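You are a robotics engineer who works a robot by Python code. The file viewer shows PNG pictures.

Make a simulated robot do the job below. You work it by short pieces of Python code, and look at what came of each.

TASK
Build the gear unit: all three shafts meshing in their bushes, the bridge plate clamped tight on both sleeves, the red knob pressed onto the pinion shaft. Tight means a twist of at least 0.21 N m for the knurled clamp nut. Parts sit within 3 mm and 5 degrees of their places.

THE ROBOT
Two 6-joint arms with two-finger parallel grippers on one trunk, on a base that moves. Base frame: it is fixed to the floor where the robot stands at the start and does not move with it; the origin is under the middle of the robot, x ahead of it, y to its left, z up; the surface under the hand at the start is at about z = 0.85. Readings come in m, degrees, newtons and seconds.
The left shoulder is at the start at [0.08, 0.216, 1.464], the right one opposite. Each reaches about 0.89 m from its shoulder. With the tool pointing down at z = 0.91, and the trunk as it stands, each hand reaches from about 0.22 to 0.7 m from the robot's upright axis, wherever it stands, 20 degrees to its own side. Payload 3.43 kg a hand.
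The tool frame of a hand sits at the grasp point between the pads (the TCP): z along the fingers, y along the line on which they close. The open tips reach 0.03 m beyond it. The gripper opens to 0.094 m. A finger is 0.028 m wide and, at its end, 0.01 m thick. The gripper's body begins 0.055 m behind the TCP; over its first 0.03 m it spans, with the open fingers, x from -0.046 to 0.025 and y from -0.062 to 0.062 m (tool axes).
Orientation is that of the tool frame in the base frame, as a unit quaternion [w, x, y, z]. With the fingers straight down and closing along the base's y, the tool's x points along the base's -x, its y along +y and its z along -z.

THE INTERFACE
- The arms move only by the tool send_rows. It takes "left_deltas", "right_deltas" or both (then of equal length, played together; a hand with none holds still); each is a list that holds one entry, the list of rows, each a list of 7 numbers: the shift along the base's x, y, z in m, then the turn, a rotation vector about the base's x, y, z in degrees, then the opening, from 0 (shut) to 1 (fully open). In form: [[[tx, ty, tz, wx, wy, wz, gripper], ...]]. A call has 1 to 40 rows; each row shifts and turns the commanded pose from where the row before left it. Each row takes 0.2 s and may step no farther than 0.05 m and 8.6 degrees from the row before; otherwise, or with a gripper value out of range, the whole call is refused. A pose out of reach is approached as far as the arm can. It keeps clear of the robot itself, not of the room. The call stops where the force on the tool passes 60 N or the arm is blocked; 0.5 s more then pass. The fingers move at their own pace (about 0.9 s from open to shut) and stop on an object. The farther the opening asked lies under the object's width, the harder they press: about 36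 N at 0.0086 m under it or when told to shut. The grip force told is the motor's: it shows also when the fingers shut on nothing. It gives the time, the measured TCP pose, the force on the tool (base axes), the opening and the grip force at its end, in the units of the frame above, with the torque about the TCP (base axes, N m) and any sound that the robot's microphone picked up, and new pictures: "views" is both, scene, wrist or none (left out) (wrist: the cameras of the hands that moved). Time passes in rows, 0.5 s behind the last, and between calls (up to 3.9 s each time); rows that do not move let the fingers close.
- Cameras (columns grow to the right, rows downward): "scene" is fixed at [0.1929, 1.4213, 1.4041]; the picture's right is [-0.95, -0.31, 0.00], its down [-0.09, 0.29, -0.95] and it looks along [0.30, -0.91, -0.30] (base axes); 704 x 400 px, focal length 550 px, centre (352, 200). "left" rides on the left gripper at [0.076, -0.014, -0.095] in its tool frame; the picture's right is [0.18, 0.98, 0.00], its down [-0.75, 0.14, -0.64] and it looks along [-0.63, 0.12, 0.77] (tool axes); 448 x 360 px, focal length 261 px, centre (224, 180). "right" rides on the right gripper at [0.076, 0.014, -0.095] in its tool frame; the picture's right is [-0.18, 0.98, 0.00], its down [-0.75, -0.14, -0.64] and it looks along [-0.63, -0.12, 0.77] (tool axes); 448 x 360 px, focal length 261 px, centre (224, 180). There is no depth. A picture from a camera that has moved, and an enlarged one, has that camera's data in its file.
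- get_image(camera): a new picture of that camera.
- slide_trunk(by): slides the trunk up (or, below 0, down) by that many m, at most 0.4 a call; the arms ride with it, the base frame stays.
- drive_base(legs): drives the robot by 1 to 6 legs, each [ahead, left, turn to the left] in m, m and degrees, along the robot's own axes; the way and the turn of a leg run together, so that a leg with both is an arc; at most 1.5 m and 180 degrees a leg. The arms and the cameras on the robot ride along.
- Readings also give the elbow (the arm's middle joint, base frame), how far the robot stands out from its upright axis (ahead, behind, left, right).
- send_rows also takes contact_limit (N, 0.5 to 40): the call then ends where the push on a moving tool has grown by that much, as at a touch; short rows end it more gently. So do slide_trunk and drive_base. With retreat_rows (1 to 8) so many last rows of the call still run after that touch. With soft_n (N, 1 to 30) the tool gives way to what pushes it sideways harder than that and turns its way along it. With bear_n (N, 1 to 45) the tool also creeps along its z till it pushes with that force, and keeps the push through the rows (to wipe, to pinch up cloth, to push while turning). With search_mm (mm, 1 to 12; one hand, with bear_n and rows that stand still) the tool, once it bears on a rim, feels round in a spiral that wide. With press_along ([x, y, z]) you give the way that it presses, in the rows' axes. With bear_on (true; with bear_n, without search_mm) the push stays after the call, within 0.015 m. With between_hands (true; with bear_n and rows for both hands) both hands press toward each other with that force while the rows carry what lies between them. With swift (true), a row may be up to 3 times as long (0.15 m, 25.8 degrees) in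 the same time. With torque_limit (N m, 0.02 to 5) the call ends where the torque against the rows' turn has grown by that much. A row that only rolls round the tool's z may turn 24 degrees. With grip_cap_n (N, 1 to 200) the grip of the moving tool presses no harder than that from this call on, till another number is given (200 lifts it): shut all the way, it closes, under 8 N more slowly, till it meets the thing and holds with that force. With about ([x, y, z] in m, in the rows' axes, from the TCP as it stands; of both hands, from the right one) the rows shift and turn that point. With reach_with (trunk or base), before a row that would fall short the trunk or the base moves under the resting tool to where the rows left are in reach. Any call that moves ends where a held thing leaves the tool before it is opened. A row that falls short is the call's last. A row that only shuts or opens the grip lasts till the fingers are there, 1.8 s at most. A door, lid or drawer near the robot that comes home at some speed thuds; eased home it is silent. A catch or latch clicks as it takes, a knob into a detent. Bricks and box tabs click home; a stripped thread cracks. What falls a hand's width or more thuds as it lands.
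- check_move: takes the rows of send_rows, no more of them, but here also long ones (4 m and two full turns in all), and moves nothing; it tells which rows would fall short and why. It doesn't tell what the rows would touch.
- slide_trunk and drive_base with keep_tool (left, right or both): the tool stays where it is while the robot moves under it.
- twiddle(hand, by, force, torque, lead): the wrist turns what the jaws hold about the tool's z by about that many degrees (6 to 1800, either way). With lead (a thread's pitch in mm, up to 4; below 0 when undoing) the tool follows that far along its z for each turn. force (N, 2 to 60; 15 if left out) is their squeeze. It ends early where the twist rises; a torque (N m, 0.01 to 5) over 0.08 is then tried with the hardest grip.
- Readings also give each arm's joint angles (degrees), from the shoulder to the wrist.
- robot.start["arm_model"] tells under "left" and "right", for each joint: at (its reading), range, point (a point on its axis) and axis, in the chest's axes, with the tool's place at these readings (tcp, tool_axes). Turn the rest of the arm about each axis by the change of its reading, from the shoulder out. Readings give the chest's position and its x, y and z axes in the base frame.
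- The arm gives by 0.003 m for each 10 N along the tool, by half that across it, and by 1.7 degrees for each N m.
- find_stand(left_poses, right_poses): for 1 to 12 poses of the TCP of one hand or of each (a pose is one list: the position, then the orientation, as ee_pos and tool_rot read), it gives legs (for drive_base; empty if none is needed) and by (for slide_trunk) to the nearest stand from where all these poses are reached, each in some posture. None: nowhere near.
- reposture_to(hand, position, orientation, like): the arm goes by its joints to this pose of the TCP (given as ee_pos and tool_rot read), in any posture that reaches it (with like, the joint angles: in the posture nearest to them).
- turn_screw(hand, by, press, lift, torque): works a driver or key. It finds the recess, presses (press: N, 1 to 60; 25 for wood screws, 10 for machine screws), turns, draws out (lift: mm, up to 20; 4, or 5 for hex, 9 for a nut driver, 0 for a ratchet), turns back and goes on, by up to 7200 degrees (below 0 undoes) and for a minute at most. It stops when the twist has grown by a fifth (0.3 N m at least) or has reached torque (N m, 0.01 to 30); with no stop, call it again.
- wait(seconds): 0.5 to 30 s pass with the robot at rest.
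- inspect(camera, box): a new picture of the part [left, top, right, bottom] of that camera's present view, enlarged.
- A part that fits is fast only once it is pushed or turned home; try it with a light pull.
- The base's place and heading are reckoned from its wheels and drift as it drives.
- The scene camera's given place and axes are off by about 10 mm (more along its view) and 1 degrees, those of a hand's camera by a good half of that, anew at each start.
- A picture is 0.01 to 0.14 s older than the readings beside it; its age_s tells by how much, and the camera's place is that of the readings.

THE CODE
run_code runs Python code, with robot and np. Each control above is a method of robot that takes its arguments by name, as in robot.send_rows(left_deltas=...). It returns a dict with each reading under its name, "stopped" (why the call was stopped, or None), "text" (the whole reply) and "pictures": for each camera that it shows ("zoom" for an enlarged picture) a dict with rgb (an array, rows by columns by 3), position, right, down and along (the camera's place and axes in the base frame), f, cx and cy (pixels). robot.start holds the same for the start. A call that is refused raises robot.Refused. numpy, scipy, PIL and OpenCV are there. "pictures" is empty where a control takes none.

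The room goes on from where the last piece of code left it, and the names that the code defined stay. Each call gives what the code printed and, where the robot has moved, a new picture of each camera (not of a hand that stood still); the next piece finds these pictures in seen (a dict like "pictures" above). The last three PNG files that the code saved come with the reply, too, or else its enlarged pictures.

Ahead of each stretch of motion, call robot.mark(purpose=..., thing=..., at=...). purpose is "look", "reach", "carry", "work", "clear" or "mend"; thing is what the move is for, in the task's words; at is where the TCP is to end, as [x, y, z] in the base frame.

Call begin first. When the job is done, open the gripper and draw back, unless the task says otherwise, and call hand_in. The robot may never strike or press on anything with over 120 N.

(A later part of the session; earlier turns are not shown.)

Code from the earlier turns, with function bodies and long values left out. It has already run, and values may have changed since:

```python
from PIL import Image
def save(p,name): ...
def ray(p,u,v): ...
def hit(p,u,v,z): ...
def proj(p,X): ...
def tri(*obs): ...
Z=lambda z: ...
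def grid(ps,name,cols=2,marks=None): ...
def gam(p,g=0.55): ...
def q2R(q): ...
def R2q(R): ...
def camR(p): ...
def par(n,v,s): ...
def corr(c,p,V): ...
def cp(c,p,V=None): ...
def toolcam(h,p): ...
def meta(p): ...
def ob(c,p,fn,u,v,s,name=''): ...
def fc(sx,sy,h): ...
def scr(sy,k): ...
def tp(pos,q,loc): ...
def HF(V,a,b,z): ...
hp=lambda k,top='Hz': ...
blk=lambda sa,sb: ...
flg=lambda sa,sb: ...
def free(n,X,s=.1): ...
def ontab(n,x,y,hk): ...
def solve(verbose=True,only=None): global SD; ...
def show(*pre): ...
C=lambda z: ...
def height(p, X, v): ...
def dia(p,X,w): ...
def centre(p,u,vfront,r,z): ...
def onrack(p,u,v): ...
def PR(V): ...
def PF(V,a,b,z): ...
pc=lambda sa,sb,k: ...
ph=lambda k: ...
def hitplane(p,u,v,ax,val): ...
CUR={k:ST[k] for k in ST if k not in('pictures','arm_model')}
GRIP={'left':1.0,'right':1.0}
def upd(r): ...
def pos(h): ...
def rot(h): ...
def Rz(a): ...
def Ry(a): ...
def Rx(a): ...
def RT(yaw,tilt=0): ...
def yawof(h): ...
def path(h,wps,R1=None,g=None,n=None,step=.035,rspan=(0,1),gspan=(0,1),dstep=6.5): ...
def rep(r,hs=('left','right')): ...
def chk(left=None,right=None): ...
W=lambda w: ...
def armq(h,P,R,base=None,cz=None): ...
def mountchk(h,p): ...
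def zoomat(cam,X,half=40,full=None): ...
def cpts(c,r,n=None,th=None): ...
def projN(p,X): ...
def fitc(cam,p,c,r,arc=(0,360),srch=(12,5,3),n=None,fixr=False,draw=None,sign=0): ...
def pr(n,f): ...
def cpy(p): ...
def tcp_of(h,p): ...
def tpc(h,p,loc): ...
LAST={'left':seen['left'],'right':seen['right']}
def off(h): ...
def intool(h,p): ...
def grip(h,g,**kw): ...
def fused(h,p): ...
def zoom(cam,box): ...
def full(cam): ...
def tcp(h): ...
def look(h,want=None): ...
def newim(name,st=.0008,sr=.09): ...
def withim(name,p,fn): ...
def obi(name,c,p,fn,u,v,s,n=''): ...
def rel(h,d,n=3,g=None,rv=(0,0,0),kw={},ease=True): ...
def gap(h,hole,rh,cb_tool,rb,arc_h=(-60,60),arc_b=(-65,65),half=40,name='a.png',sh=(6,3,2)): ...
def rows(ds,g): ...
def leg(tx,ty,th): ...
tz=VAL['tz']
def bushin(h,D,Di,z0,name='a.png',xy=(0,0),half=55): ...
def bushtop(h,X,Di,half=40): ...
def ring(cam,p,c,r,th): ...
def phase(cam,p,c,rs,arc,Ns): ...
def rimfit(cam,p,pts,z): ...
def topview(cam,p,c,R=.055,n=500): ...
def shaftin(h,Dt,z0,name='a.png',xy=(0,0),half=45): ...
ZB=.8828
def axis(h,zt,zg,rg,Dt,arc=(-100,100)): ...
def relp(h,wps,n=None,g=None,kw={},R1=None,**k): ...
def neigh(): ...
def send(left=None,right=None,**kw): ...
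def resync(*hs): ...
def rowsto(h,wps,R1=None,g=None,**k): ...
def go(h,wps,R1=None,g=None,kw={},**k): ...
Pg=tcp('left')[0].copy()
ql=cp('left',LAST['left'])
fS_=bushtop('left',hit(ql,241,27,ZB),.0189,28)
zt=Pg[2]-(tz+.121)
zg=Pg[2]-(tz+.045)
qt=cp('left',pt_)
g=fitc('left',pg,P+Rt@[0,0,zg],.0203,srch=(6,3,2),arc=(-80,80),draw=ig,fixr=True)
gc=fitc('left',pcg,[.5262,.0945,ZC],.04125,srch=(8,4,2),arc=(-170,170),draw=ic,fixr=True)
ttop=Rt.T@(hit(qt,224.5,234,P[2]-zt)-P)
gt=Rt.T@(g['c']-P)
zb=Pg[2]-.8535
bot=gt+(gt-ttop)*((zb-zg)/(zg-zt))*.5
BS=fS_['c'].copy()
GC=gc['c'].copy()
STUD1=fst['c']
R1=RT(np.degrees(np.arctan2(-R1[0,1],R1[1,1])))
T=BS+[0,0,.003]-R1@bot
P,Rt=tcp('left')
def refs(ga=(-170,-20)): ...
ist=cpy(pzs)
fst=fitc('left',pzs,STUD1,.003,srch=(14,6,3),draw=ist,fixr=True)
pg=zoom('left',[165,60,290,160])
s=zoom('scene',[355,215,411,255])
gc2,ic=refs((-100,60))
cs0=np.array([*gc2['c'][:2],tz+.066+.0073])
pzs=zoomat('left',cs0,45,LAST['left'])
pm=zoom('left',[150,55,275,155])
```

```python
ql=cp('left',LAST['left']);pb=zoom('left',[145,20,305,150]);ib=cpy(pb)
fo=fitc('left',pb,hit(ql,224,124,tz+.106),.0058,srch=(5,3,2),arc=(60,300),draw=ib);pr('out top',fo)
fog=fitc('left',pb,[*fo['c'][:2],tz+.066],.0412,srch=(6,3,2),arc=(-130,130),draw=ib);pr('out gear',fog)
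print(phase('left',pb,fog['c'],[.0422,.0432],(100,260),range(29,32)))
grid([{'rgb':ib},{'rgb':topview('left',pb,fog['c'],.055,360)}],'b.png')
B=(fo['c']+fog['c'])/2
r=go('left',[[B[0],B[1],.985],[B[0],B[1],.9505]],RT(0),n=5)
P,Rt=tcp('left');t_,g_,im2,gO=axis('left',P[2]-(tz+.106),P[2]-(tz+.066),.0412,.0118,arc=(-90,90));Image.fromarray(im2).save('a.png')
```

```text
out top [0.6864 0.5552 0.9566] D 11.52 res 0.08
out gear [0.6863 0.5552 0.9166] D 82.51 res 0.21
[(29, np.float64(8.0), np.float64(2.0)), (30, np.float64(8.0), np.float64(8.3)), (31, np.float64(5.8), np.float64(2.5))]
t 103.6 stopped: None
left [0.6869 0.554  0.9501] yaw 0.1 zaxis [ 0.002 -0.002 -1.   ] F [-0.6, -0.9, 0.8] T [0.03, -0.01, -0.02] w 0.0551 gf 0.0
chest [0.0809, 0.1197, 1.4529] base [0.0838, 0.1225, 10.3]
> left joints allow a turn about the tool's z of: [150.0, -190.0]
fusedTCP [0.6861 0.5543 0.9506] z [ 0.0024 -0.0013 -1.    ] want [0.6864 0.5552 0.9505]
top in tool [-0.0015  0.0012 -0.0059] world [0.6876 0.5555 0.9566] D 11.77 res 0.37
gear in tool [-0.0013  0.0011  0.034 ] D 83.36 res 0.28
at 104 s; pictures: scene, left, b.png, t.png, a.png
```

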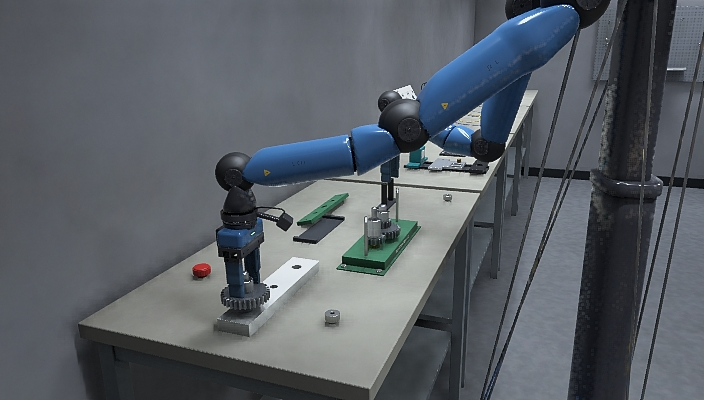

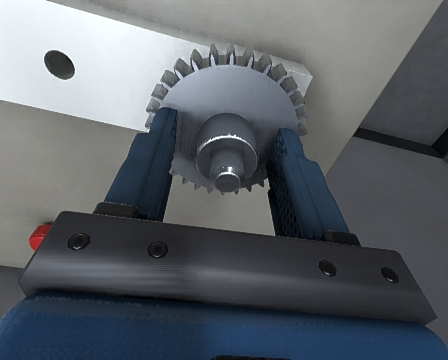

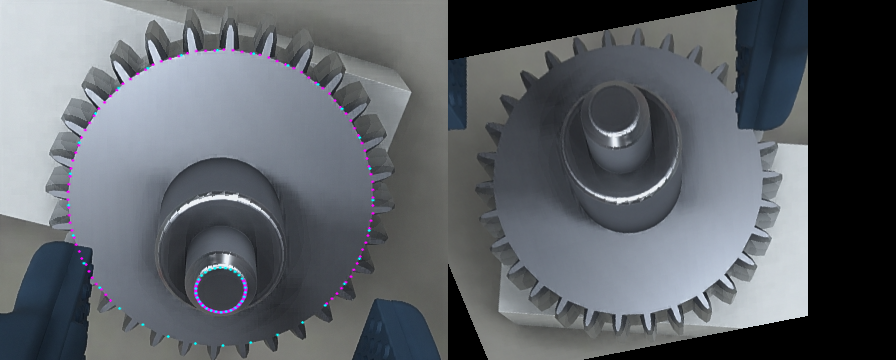

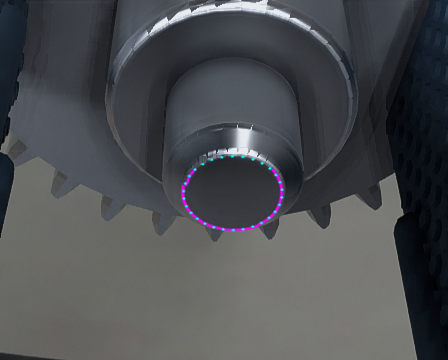

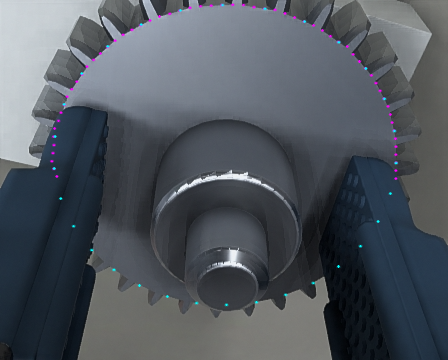

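```python
r=send(left=rows([[.0005,.0011,0]],W(.045))+rows([[0,0,0]],0))
Pg=tcp('left')[0].copy();print(Pg)
if .027<CUR['left_width']<.035:
    robot.mark(purpose='carry',thing='output shaft',at=[.521,.029,.957])
    r=rel('left',[0,0,.03],4)
    r=go('left',[[.683,.52,.997],[.645,.2,1.002],[.615,.05,1.002],[.575,.026,1.002],[.545,.026,1.002]],RT(1),step=.033)
```

```text
t 104.7 stopped: None
left [0.6863 0.5549 0.949 ] yaw 0.1 zaxis [ 0.    -0.002 -1.   ] F [-0.8, -1.8, 1.0] T [0.09, 0.0, 0.01] w 0.0325 gf 35.5
chest [0.0805, 0.1195, 1.4529] base [0.0837, 0.1225, 10.3]
> left joints allow a turn about the tool's z of: [150.0, -190.0]
[0.6862 0.5547 0.9488]
t 106.7 stopped: None
left [0.6893 0.5544 0.9799] yaw 0.2 zaxis [-0.002 -0.002 -1.   ] F [0.3, 0.1, -12.8] T [0.0, 0.02, 0.02] w 0.0325 gf 35.9
chest [0.0833, 0.1208, 1.4531] base [0.0838, 0.1226, 10.3]
> left joints allow a turn about the tool's z of: [150.0, -190.0]
fusedTCP [0.6894 0.5544 0.9797] z [-0.0026 -0.0026 -1.    ] want None
t 112.3 stopped: None
left [0.5464 0.026  1.0008] yaw 1.0 zaxis [ 0.    -0.002 -1.   ] F [0.6, 0.4, -10.7] T [0.01, 0.0, -0.03] w 0.0325 gf 36.2
chest [0.0817, 0.1191, 1.4528] base [0.0838, 0.1225, 10.3]
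> left joints allow a turn about the tool's z of: [210.0, -130.0]
fusedTCP [0.5459 0.026  1.0007] z [-0.0008 -0.0008 -1.    ] want [0.545 0.026 1.002]
at 112 s; pictures: scene, left
```

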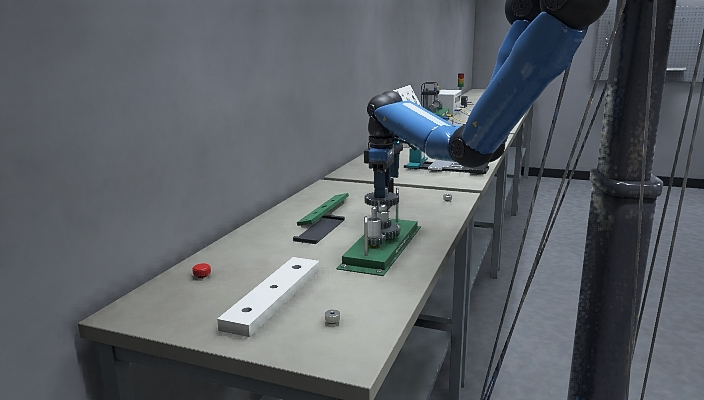

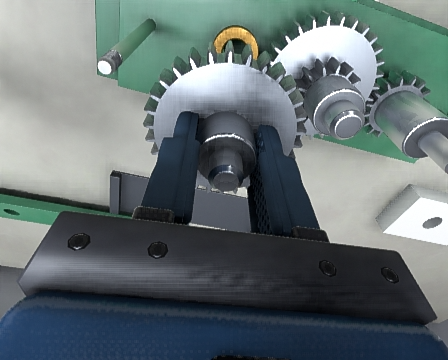

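```python
ql=cp('left',LAST['left']);P,Rt=tcp('left')
pz=zoom('left',[200,15,275,75]);im=cpy(pz)
c0=hit(ql,236.5,49,ZB);fM_=fitc('left',pz,c0,.0109,arc=(-75,75),srch=(14,6,3),fixr=True,draw=im);pr('M inner',fM_)
zt=Pg[2]-(tz+.106);zg=Pg[2]-(tz+.066)
t_,g_,im2,gO=axis('left',zt,zg,.0412,.0118,arc=(-90,90))
print('out phase',phase('left',zoom('left',[140,40,315,180]),gO['c'],[.0422,.0432],(110,250),[30]))
pcg=zoom('left',[255,5,405,125]);ic=cpy(pcg)
gc=fitc('left',pcg,GC,.04125,srch=(6,3,2),arc=(-70,110),draw=ic,fixr=True);pr('comp',gc);GC2=gc['c'].copy()
cs0=np.array([*gc['c'][:2],tz+.066+.0073]);pzs=zoomat('left',cs0,35,LAST['left']);print('small',phase('left',pzs,cs0,[.0185,.0195],(150,280),[14]))
pst=zoom('left',[80,45,135,89]);ist=cpy(pst);fst=fitc('left',pst,hit(ql,104,67,tz+.1255),.003,srch=(8,4,2),draw=ist);pr('stud2',fst)
grid([{'rgb':im},{'rgb':im2},{'rgb':ic},{'rgb':ist}],'a.png')
```

```text
M inner [0.5187 0.0301 0.8828] D 21.80 res 1.30
top in tool [ 0.0007  0.0001 -0.0077] world [0.5452 0.0261 1.0085] D 11.97 res 0.30
gear in tool [ 0.0005 -0.      0.0323] D 82.24 res 0.17
out phase [(30, np.float64(11.9), np.float64(8.9))]
comp [0.5265 0.0955 0.9029] D 82.50 res 0.42
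small [(14, np.float64(8.8), np.float64(5.9))]
stud2 [ 0.5163 -0.0368  0.9761] D 5.93 res 0.24
at 112 s; pictures: t.png, a.png
```

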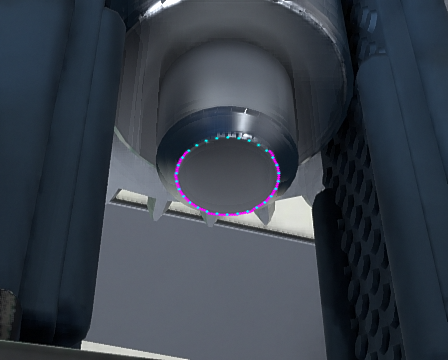

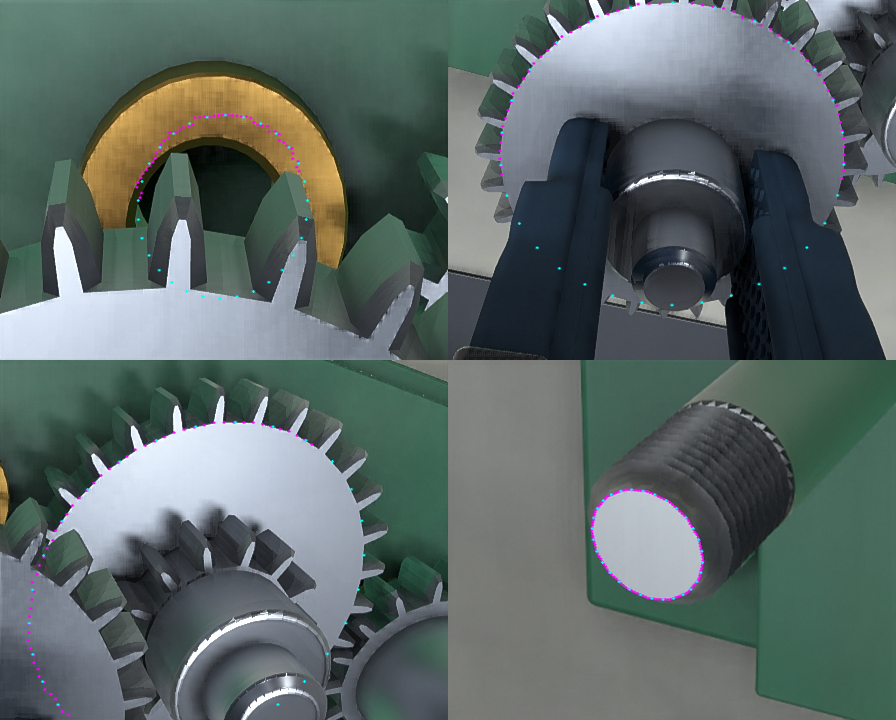

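```python
im=cpy(pz);fM_=fitc('left',pz,[GC2[0]-.0046,GC2[1]-.066,ZB],.0109,arc=(-75,75),srch=(8,4,2),fixr=True,draw=im);pr('M inner',fM_)
Image.fromarray(im).save('b.png')
BM=fM_['c'].copy();STUD2=fst['c'].copy()
zb=Pg[2]-.8535;bot=np.array([.0003,-.0001,zb])
if fM_['res']<.6 and np.linalg.norm(BM[:2]-[.5215,.029])<.002:
    R1=RT(1.6);T=BM+[0,0,.0035]-R1@bot;print(T)
    r=go('left',[[T[0]+.005,T[1]-.001,T[2]+.012],T],R1,n=6)
    P,Rt=tcp('left');print('bottom',P+Rt@bot)
    pcg=zoomat('left',GC2,65,LAST['left']);ic=cpy(pcg)
    gc=fitc('left',pcg,GC2,.04125,srch=(6,3,2),arc=(-40,110),draw=ic,fixr=True);print('comp shift',gc['c']-GC2,gc['res'])
    pzs=zoomat('left',STUD2,22,LAST['left']);ist=cpy(pzs);fst=fitc('left',pzs,STUD2,.00297,srch=(14,6,3),draw=ist,fixr=True);print('stud shift',fst['c']-STUD2,fst['res'])
    grid([{'rgb':ic},{'rgb':ist}],'a.png')
    s=zoom('scene',[365,195,421,240]);save(gam(s,.7),'s.png')
```

```text
M inner [0.5214 0.029  0.8828] D 21.80 res 0.19
[0.5217 0.0292 0.9816]
t 113.9 stopped: None
left [0.5206 0.0304 0.9822] yaw 1.6 zaxis [-0.002 -0.    -1.   ] F [-0.6, 0.3, -11.9] T [0.0, -0.03, 0.0] w 0.0325 gf 36.1
chest [0.0818, 0.1191, 1.4528] base [0.0838, 0.1226, 10.3]
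> left joints allow a turn about the tool's z of: [210.0, -130.0]
fusedTCP [0.5209 0.0309 0.982 ] z [-0.0019  0.0011 -1.    ] want [0.5217 0.0292 0.9816]
bottom [0.5204 0.0309 0.8867]
comp shift [-0.0005 -0.0001  0.    ] 0.6428183268574527
stud shift [-0.0009  0.0006  0.    ] 0.28274927564772834
at 114 s; pictures: scene, left, b.png, a.png, s.png
```

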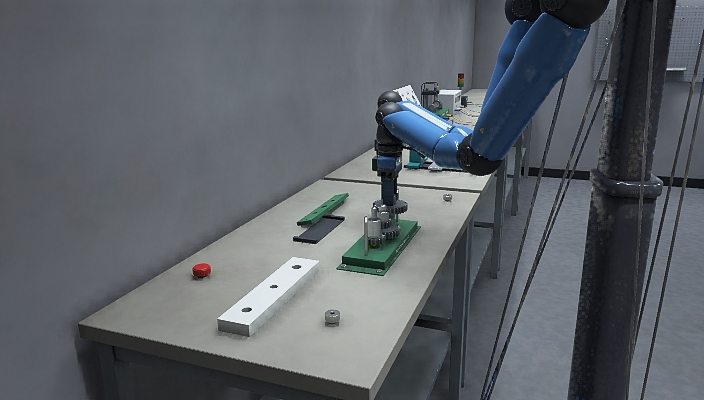

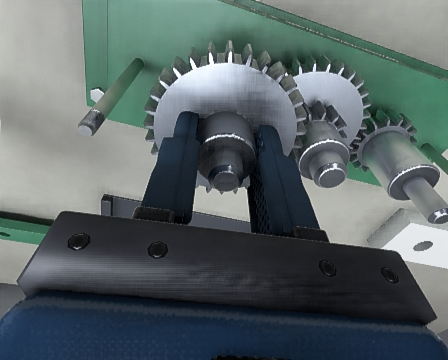

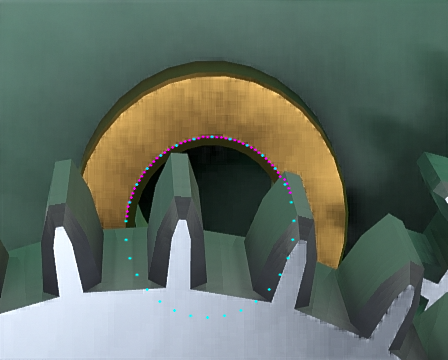

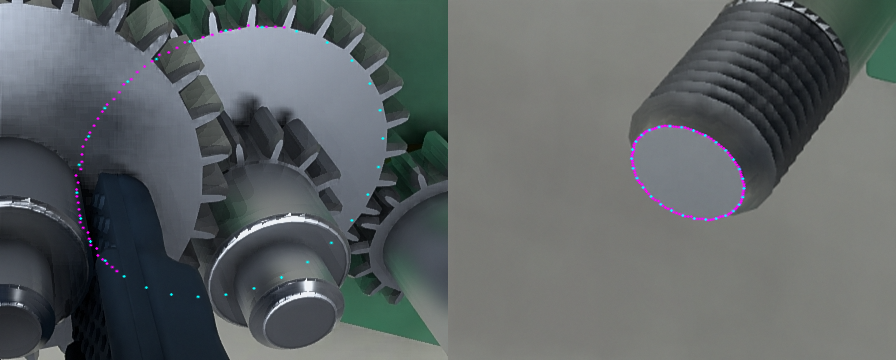

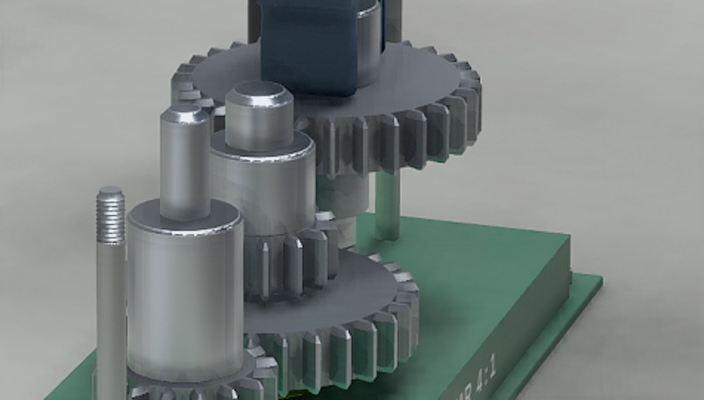

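```python
r=send(left=rows([[.0003,-.0017,-.0003],[0,0,-.0012],[0,0,-.0015],[0,0,-.0015],[0,0,-.002],[0,0,-.0025]]+[[0,0,-.003]]*7,0),contact_limit=14);print(tcp('left')[0])
s=zoom('scene',[365,200,421,245]);save(gam(s,.7),'s.png')
```

```text
t 116.8 stopped: None
left [0.5219 0.0282 0.9566] yaw 1.6 zaxis [ 0.0019  0.004  -1.    ] F [0.6, 2.5, 1.7] T [0.1, 0.07, -0.04] w 0.0325 gf 35.9
chest [0.0797, 0.1203, 1.4526] base [0.0838, 0.1226, 10.3]
> left joints allow a turn about the tool's z of: [210.0, -130.0]
[0.5214 0.0281 0.9571]
at 117 s; pictures: scene, left, s.png
```

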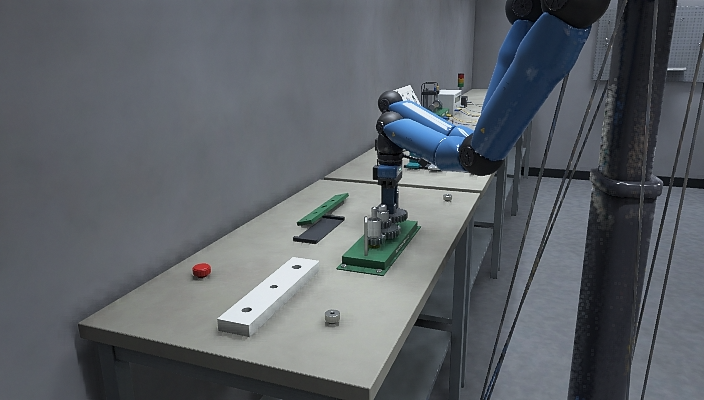

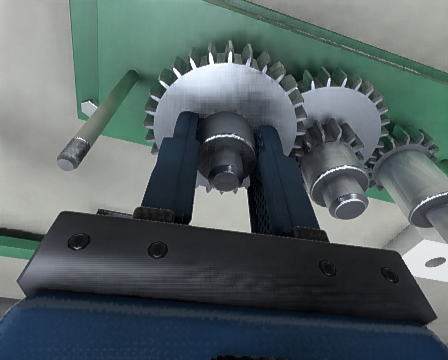

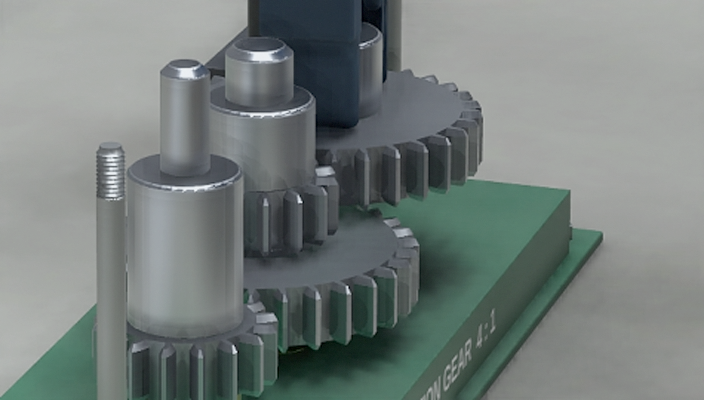

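```python
robot.mark(purpose='clear',thing='output shaft',at=[.29,.60,1.02])
r=grip('left',W(.054))
print(CUR['trunk travel left (down, up)'])
r=upd(robot.slide_trunk(by=.052));rep(r);resync()
SL1=np.array([.6035,-.236,.930])
ll=rowsto('left',[[.50,.07,1.036],[.40,.35,1.034],[.29,.60,1.02]],RT(45),W(.054),n=20)
rr=rowsto('right',[[SL1[0]-.008,SL1[1],.995]],RT(0,10),W(.044),n=8);rr=[[0,0,0,0,0,0,GRIP['right']]]*12+rr
r=chk(ll,rr)
```

```text
t 119.2 stopped: None
left [0.5208 0.0289 0.9568] yaw 1.5 zaxis [-0.002 -0.    -1.   ] F [-0.2, 0.1, 0.7] T [0.01, -0.01, -0.02] w 0.0536 gf 0.3
chest [0.0808, 0.1196, 1.453] base [0.0838, 0.1225, 10.3]
> left joints allow a turn about the tool's z of: [210.0, -130.0]
[-0.784, 0.056]
t 120.4 stopped: None
left [0.5205 0.0277 1.0083] yaw 1.5 zaxis [-0.002 -0.    -1.   ] F [-0.1, -0.8, 0.5] T [0.01, -0.03, 0.01] w 0.0536 gf 0.1
right [ 0.573  -0.1881  1.0417] yaw -9.9 zaxis [-0.0018  0.0022 -1.    ] F [-0.5, 0.1, -0.6] T [0.01, -0.01, 0.01] w 0.0541 gf 0.1
chest [0.0812, 0.1194, 1.5035] base [0.0837, 0.1225, 10.3]
fusedTCP [0.5205 0.0282 1.0081] z [-0.0016  0.0005 -1.    ] want None
fusedTCP [ 0.5733 -0.1875  1.0413] z [-0.0024  0.0012 -1.    ] want None
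every row is in reach
at 120 s; pictures: scene, right, left
```

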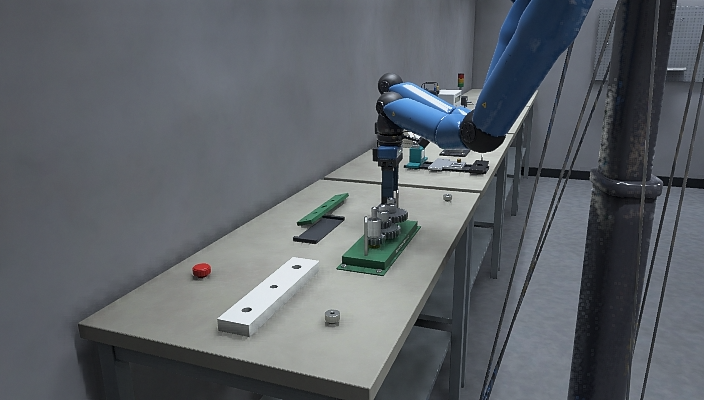

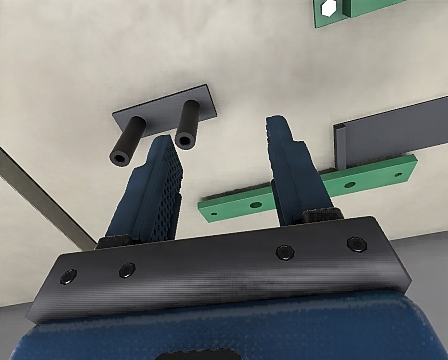

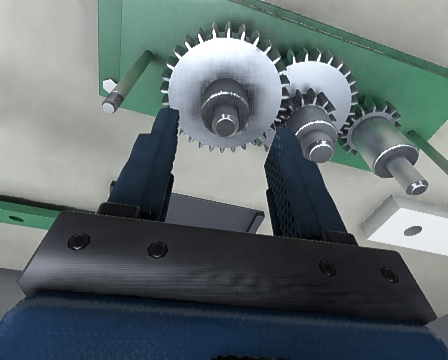

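```python
ql=cp('left',LAST['left']);qr=cp('right',LAST['right']);ims=[];TOP={}
for nm,u,v,z,rr_ in(('out',226,128,tz+.1133,.0058),('comp',321,154,tz+.1133,.0073),('pin',419,188,tz+.1283,.0043),('stud2',108,108,tz+.1255,.003)):
    X=hit(ql,u,v,z);pz=zoomat('left',X,22,LAST['left']);im=cpy(pz);f=fitc('left',pz,X,rr_,srch=(10,5,2),arc=(50,310),draw=im);pr(nm,f);TOP[nm]=f['c'];ims.append({'rgb':im})
for nm,u,v in(('sl1',185,141),('sl2',119.5,158)):
    X=hit(qr,u,v,.930);pz=zoomat('right',X,22,LAST['right']);im=cpy(pz);f=fitc('right',pz,X,.01,srch=(10,5,2),arc=(70,290),draw=im);pr(nm,f);TOP[nm]=f['c'];ims.append({'rgb':im})
grid(ims,'a.png',3)
ppl=zoom('right',[190,120,430,250]);save(ppl,'p.png')
SL1=TOP['sl1']
rr=rowsto('right',[[SL1[0]-.008,SL1[1],.99]],RT(0,10),W(.044),n=8);rr=[[0,0,0,0,0,0,GRIP['right']]]*12+rr
robot.mark(purpose='reach',thing='first sleeve',at=[.600,-.236,.94])
r=send(ll,rr)
```

```text
out [0.5203 0.0285 0.9639] D 12.00 res 0.06
comp [0.5263 0.0956 0.9639] D 14.55 res 0.38
pin [0.53   0.1642 0.9789] D 8.62 res 0.47
stud2 [ 0.5157 -0.0371  0.9761] D 5.90 res 0.20
sl1 [ 0.6043 -0.2365  0.93  ] D 19.94 res 0.02
sl2 [ 0.5998 -0.3063  0.93  ] D 19.94 res 0.22
t 125.2 stopped: None
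left [0.292  0.6007 1.0225] yaw 44.9 zaxis [-0.0015  0.0037 -1.    ] F [1.1, 0.6, -0.2] T [0.01, 0.01, 0.01] w 0.0536 gf 0.2
right [ 0.5961 -0.2368  0.9894] yaw 0.0 zaxis [ 0.1694  0.002  -0.9855] F [-0.4, -0.5, 0.2] T [0.02, 0.03, 0.0] w 0.0442 gf 0.2
chest [0.0808, 0.1194, 1.5035] base [0.0838, 0.1225, 10.3]
> left joints allow a turn about the tool's z of: [160.0, -180.0]
> right joints allow a turn about the tool's z of: [190.0, -150.0]
at 125 s; pictures: scene, right, left, a.png, p.png
```

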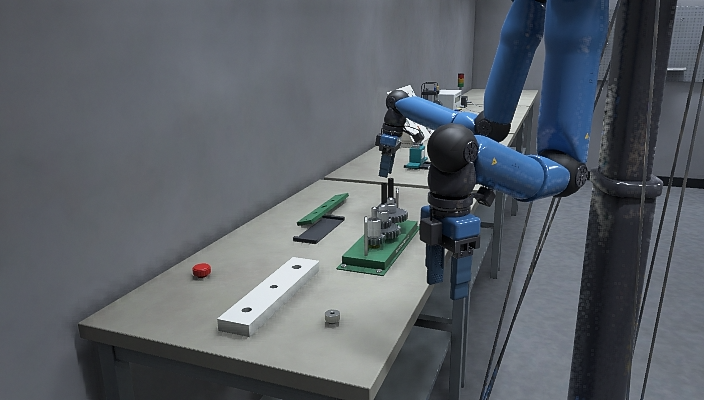

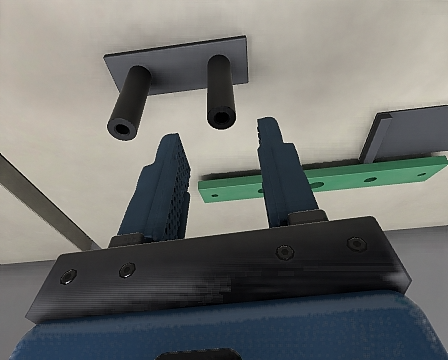

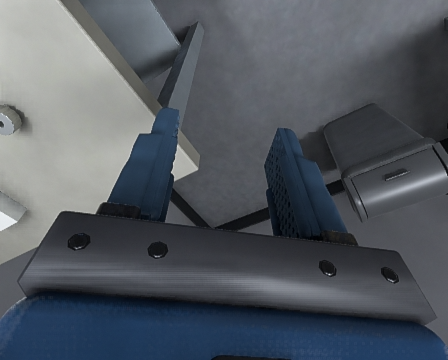

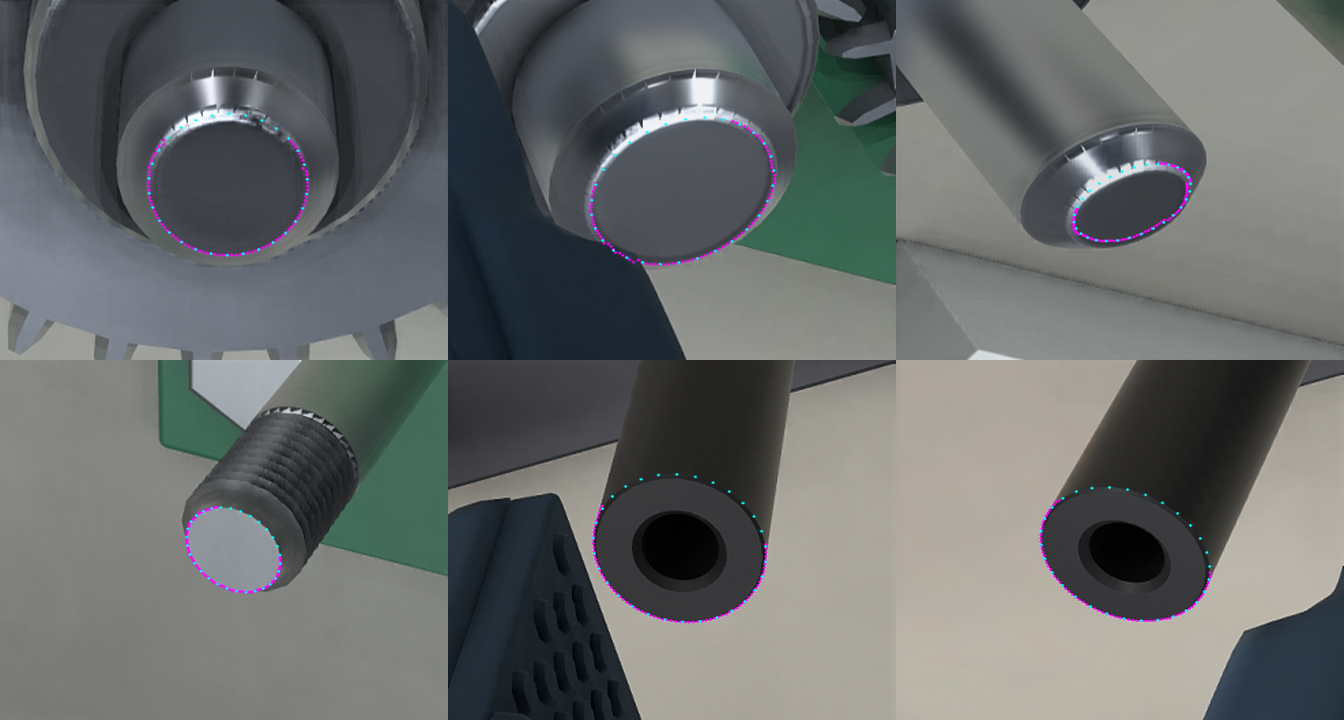

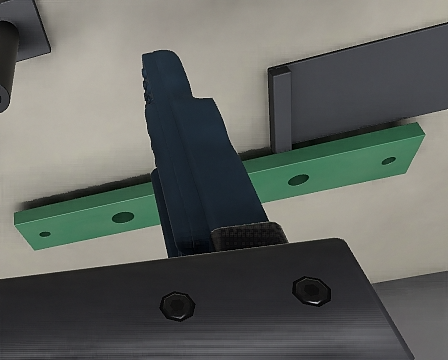

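```python
def sleevetop(X,name='a.png',half=26):
    pz=zoomat('right',X,half,LAST['right']);im=cpy(pz);f=fitc('right',pz,X,.01,srch=(16,8,4,2),arc=(70,290),draw=im);pr('sleeve',f)
    Image.fromarray(gam({'rgb':im},.6)['rgb']).save(name);return f
f=sleevetop(SL1);B=f['c']
r=go('right',[[B[0]-.0035,B[1],.965],[B[0]-.0035,B[1],.9395]],RT(0,10),n=5)
f=sleevetop(B,'b.png',35);P,Rt=tcp('right');e=Rt.T@(f['c']-P);print(e)
r=send(right=rows([[0,float(e[1]),0]],W(.034))+rows([[0,0,0]],0))
f=sleevetop(B,'c.png',35);P,Rt=tcp('right');stop_=Rt.T@(f['c']-P);sax=Rt.T@[0,0,-1];print(stop_,sax)
```

```text
sleeve [ 0.6031 -0.2359  0.93  ] D 19.84 res 0.02
t 126.7 stopped: None
right [ 0.5983 -0.2342  0.9402] yaw 0.0 zaxis [ 0.1694  0.002  -0.9855] F [0.2, -0.5, -0.3] T [0.02, 0.02, -0.04] w 0.0442 gf 0.1
chest [0.0809, 0.1196, 1.5035] base [0.0838, 0.1225, 10.3]
> right joints allow a turn about the tool's z of: [190.0, -150.0]
fusedTCP [ 0.5986 -0.234   0.9393] z [ 0.1681  0.0015 -0.9858] want [ 0.5996 -0.2359  0.9395]
sleeve [ 0.6028 -0.2357  0.93  ] D 19.81 res 0.32
[-0.0026 -0.0018  0.0099]
t 127.5 stopped: None
right [ 0.5996 -0.2372  0.9402] yaw 0.3 zaxis [ 0.1773  0.0063 -0.9841] F [0.0, 1.1, -0.7] T [0.0, 0.0, 0.0] w 0.0188 gf 36.4
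chest [0.0809, 0.1198, 1.5035] base [0.0838, 0.1225, 10.3]
> right joints allow a turn about the tool's z of: [190.0, -140.0]
sleeve [ 0.6039 -0.2373  0.93  ] D 20.68 res 0.56
[-0.0024  0.0003  0.011 ] [ 0.1778 -0.0054  0.9841]
at 128 s; pictures: scene, right, a.png, b.png, c.png
```

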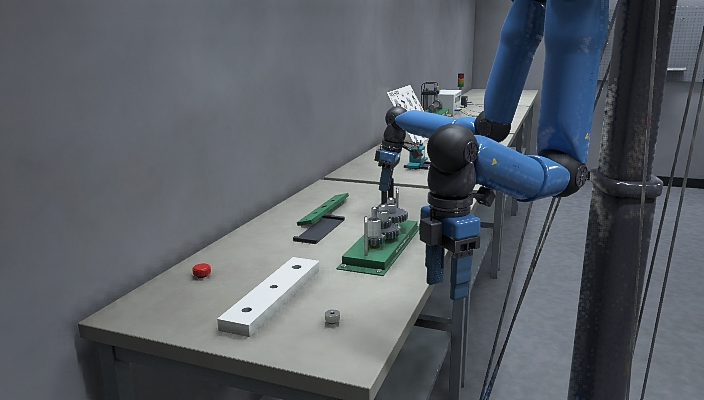

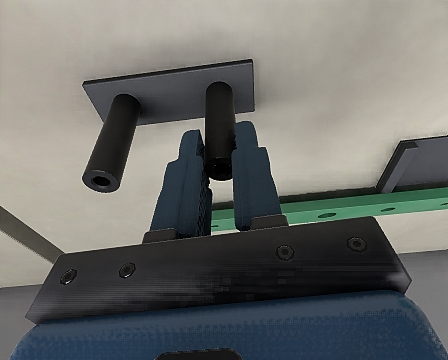

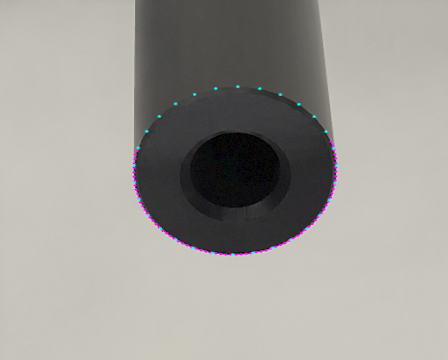

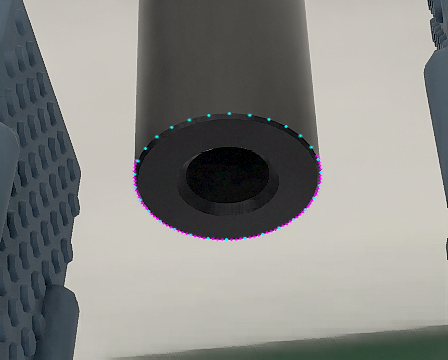

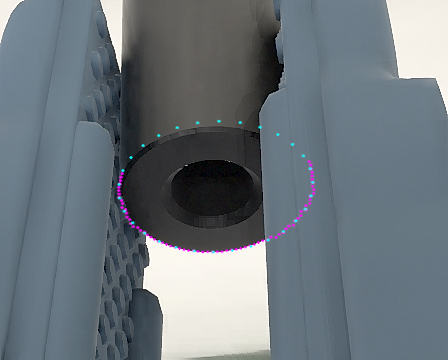

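```python
stop_=np.array([-.0026,0,.0103])
robot.mark(purpose='carry',thing='first sleeve',at=[.530,.226,.961])
r=rel('right',[0,0,.07],6)
s=zoom('scene',[360,160,430,215]);save(gam(s,.7),'s.png')
```

```text
t 129.2 stopped: None
right [ 0.5985 -0.2369  1.0103] yaw 0.1 zaxis [ 0.1793  0.0062 -0.9838] F [-0.1, -0.2, 0.0] T [-0.01, -0.01, -0.02] w 0.0188 gf 36.2
chest [0.0808, 0.1197, 1.5035] base [0.0838, 0.1226, 10.3]
> right joints allow a turn about the tool's z of: [190.0, -150.0]
fusedTCP [ 0.599  -0.2371  1.0105] z [ 0.1778  0.0054 -0.9841] want None
at 129 s; pictures: scene, right, s.png
```

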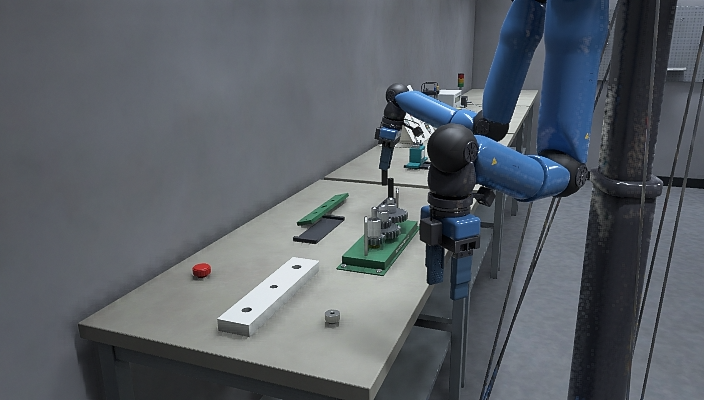

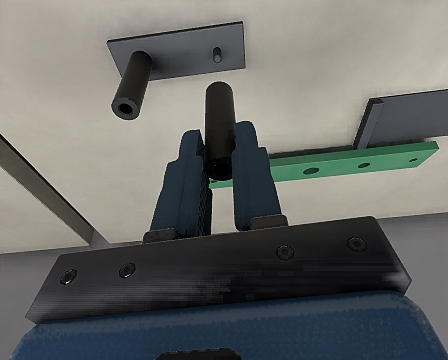

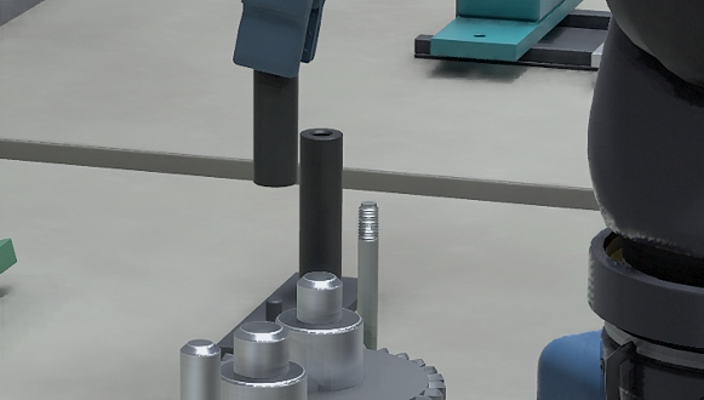

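```python
def sleevebot(name='b.png'):
    P,Rt=tcp('right');c0=P+Rt@stop_+[0,0,-.0755];pz=zoomat('right',c0,22,LAST['right']);im=cpy(pz)
    f=fitc('right',pz,c0,.01,srch=(12,6,3),arc=(-80,80),draw=im,fixr=True);Image.fromarray(gam({'rgb':im},.6)['rgb']).save(name)
    b=Rt.T@(f['c']-P);print('bottom in tool',b,'axis world',Rt@(b-stop_)/.0755,f['res']);return b
sbot=sleevebot()
STUD1=np.array([.5338,.2265,.9761]);R1=RT(10,10)
T=STUD1+[.013,.002,.012]-R1@sbot;print(T,armq('right',T,R1))
r=go('right',[[.605,-.1,1.045],[.60,.14,1.07],[.58,.22,1.073],T],R1,step=.038)
```

```text
bottom in tool [0.0101 0.0001 0.0847] axis world [ 0.0091  0.0066 -1.    ] 0.2198131146095214
[0.5422 0.2276 1.0733] {'r': np.float64(0.425), 'D': np.float64(0.483), 'pitch': 109.0, 'elbow_z': np.float64(1.162)}
t 133.2 stopped: None
right [0.5415 0.2269 1.0722] yaw 9.8 zaxis [ 0.1697  0.0265 -0.9851] F [0.4, -0.6, -0.4] T [-0.02, -0.02, 0.0] w 0.0188 gf 35.8
chest [0.0817, 0.1185, 1.5038] base [0.0837, 0.1225, 10.3]
> right joints allow a turn about the tool's z of: [140.0, -200.0]
fusedTCP [0.5416 0.227  1.0718] z [ 0.1703  0.0258 -0.9851] want [0.5422 0.2276 1.0733]
at 133 s; pictures: scene, right, b.png
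```

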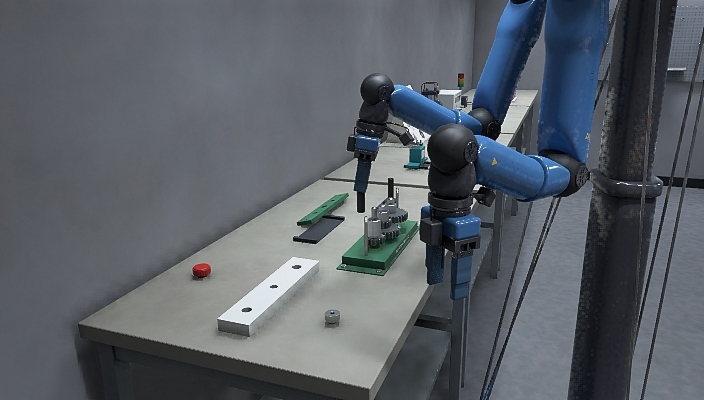

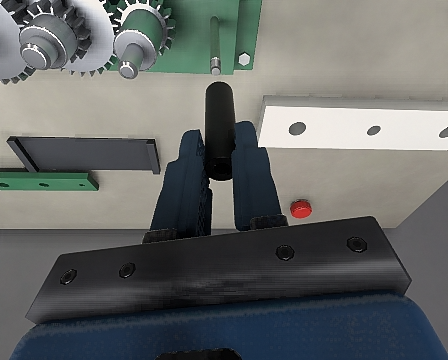

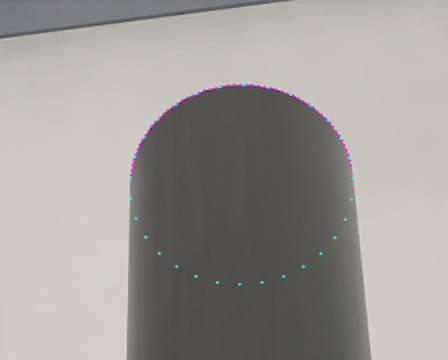

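```python
def studtop(h,X,name='a.png'):
    pz=zoomat(h,X,20,LAST[h]);im=cpy(pz);f=fitc(h,pz,X,.00297,srch=(14,6,3),draw=im,fixr=True,arc=(40,320));pr('stud',f);Image.fromarray(im).save(name);return f['c']
def studfoot(h,X,name=None):
    pz=zoomat(h,X,18,LAST[h]);im=cpy(pz);f=fitc(h,pz,X,.004,srch=(10,5,3),draw=im,fixr=True,arc=(-80,80));pr('foot',f)
    if name: Image.fromarray(im).save(name)
    return f['c']
qr=cp('right',LAST['right'])
S1=studtop('right',hit(qr,215.5,70.5,.9761));F1=studfoot('right',[S1[0],S1[1],.8754],'c.png');sbot=sleevebot()
P,Rt=tcp('right');T=S1+[0,0,.003]-RT(10,10)@sbot
r=go('right',[T],RT(10,10),n=3)
P,Rt=tcp('right');print('bottom',P+Rt@sbot)
F1b=studfoot('right',F1,'c.png');print('delta',S1+(F1b-F1)-(P+Rt@sbot))
s=zoom('scene',[345,195,390,227]);save(gam(s,.7),'s.png')
```

```text
stud [0.5348 0.2256 0.9761] D 5.94 res 0.26
foot [0.5352 0.2257 0.8754] D 8.00 res 0.22
bottom in tool [0.0101 0.0001 0.0847] axis world [ 0.0043 -0.0014 -1.    ] 0.23088767671153537
t 134.1 stopped: None
right [0.5299 0.2242 1.0642] yaw 9.8 zaxis [ 0.1697  0.0265 -0.9851] F [-0.1, 0.0, -0.4] T [0.04, -0.01, 0.05] w 0.0188 gf 35.9
chest [0.0818, 0.1182, 1.5038] base [0.0838, 0.1225, 10.3]
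> right joints allow a turn about the tool's z of: [140.0, -200.0]
fusedTCP [0.5293 0.2243 1.0638] z [ 0.1698  0.0264 -0.9851] want [0.5301 0.2247 1.0643]
bottom [0.5339 0.2249 0.9786]
foot [0.5344 0.2264 0.8754] D 8.00 res 0.00
delta [ 0.      0.0014 -0.0025]
at 134 s; pictures: scene, right, b.png, c.png, s.png
```

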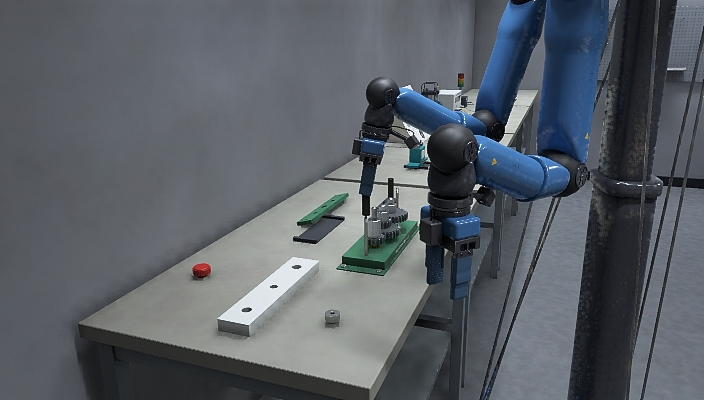

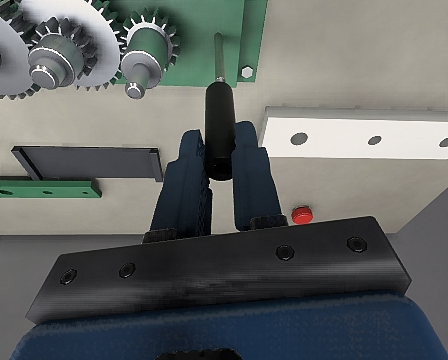

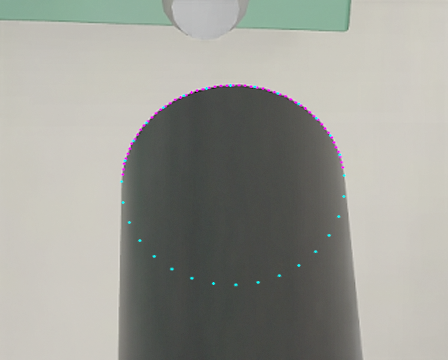

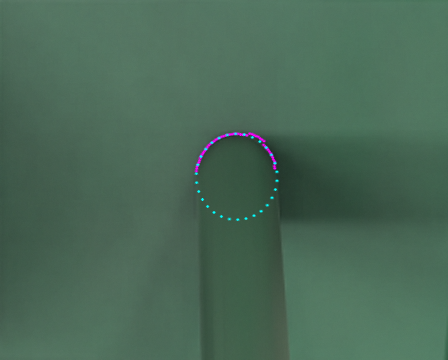

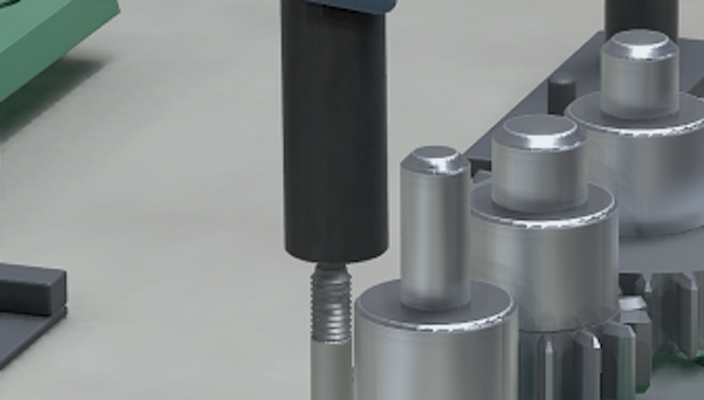

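```python
r=send(right=rows([[.0004,.0014,-.0005],[0,0,-.002],[0,0,-.0025],[0,0,-.004]]+[[0,0,-.0095]]*10,0),contact_limit=10)
P,Rt=tcp('right');print('bottom',P+Rt@sbot)
s=zoom('scene',[335,200,420,262]);save(gam(s,.7),'s.png')
```

```text
t 139.2 stopped: None
right [0.5303 0.2251 0.9595] yaw 9.9 zaxis [ 0.1758  0.0252 -0.9841] F [-3.2, -0.7, 0.1] T [-0.02, 0.07, 0.03] w 0.0188 gf 36.2
chest [0.0801, 0.1192, 1.5041] base [0.0837, 0.1225, 10.3]
> right joints allow a turn about the tool's z of: [130.0, -200.0]
bottom [0.5351 0.2265 0.8751]
at 139 s; pictures: scene, right, s.png
```

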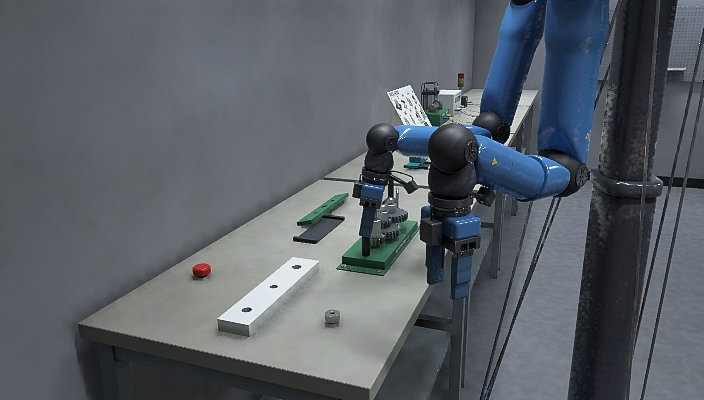

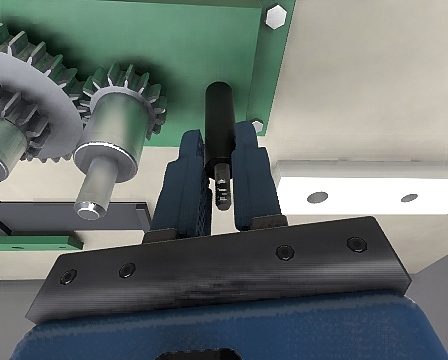

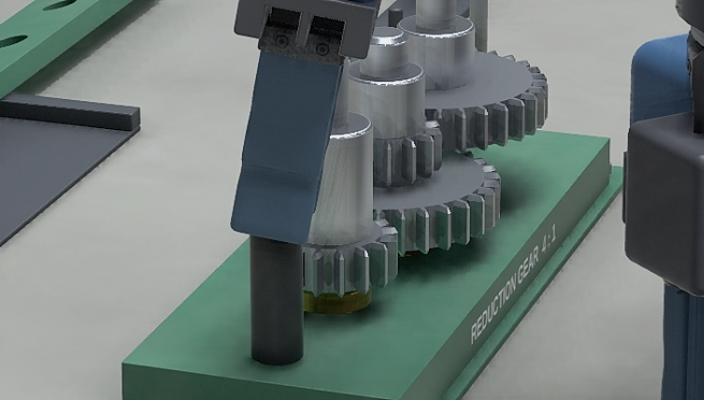

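```python
robot.mark(purpose='clear',thing='first sleeve',at=[.53,.225,.96])
r=grip('right',W(.044))
robot.mark(purpose='reach',thing='second sleeve',at=[.596,-.306,.94])
SL2=TOP['sl2']
r=go('right',[[.545,.228,.995],[.595,.19,1.02],[.605,-.1,1.015],[SL2[0]-.007,SL2[1]+.001,.988]],RT(0,10),step=.042,rspan=(.15,1))
f=sleevetop(SL2);B=f['c']
r=go('right',[[B[0]-.0035,B[1],.965],[B[0]-.0035,B[1],.9395]],RT(0,10),n=5)
f=sleevetop(B,'b.png',35);P,Rt=tcp('right');e=Rt.T@(f['c']-P);print(e)
```

```text
t 139.9 stopped: None
right [0.5318 0.2259 0.9601] yaw 9.9 zaxis [ 0.1756  0.0272 -0.9841] F [0.2, -0.3, 0.5] T [0.0, -0.01, 0.01] w 0.0437 gf 0.0
chest [0.0827, 0.1209, 1.5047] base [0.0838, 0.1226, 10.3]
> right joints allow a turn about the tool's z of: [130.0, -200.0]
t 144.1 stopped: None
right [ 0.5921 -0.3039  0.9908] yaw 0.5 zaxis [ 0.1734  0.0027 -0.9849] F [0.5, 0.1, 0.3] T [0.0, -0.02, 0.0] w 0.0437 gf 0.1
chest [0.0803, 0.1206, 1.5049] base [0.0838, 0.1225, 10.3]
> right joints allow a turn about the tool's z of: [200.0, -140.0]
fusedTCP [ 0.5921 -0.3039  0.9903] z [ 0.1732  0.0017 -0.9849] want [ 0.5928 -0.3053  0.988 ]
sleeve [ 0.5988 -0.305   0.93  ] D 19.95 res 0.25
t 145.5 stopped: None
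right [ 0.5951 -0.3053  0.9409] yaw 0.5 zaxis [ 0.1734  0.0027 -0.9849] F [0.2, 0.6, -0.1] T [0.0, -0.01, 0.01] w 0.0437 gf 0.1
chest [0.0805, 0.1204, 1.5049] base [0.0838, 0.1225, 10.3]
> right joints allow a turn about the tool's z of: [200.0, -140.0]
fusedTCP [ 0.5948 -0.3051  0.9407] z [ 0.1732  0.0024 -0.9849] want [ 0.5953 -0.305   0.9395]
sleeve [ 0.5989 -0.3062  0.93  ] D 19.92 res 0.29
[-0.0022 -0.0012  0.0112]
at 145 s; pictures: scene, right, a.png, b.png
```

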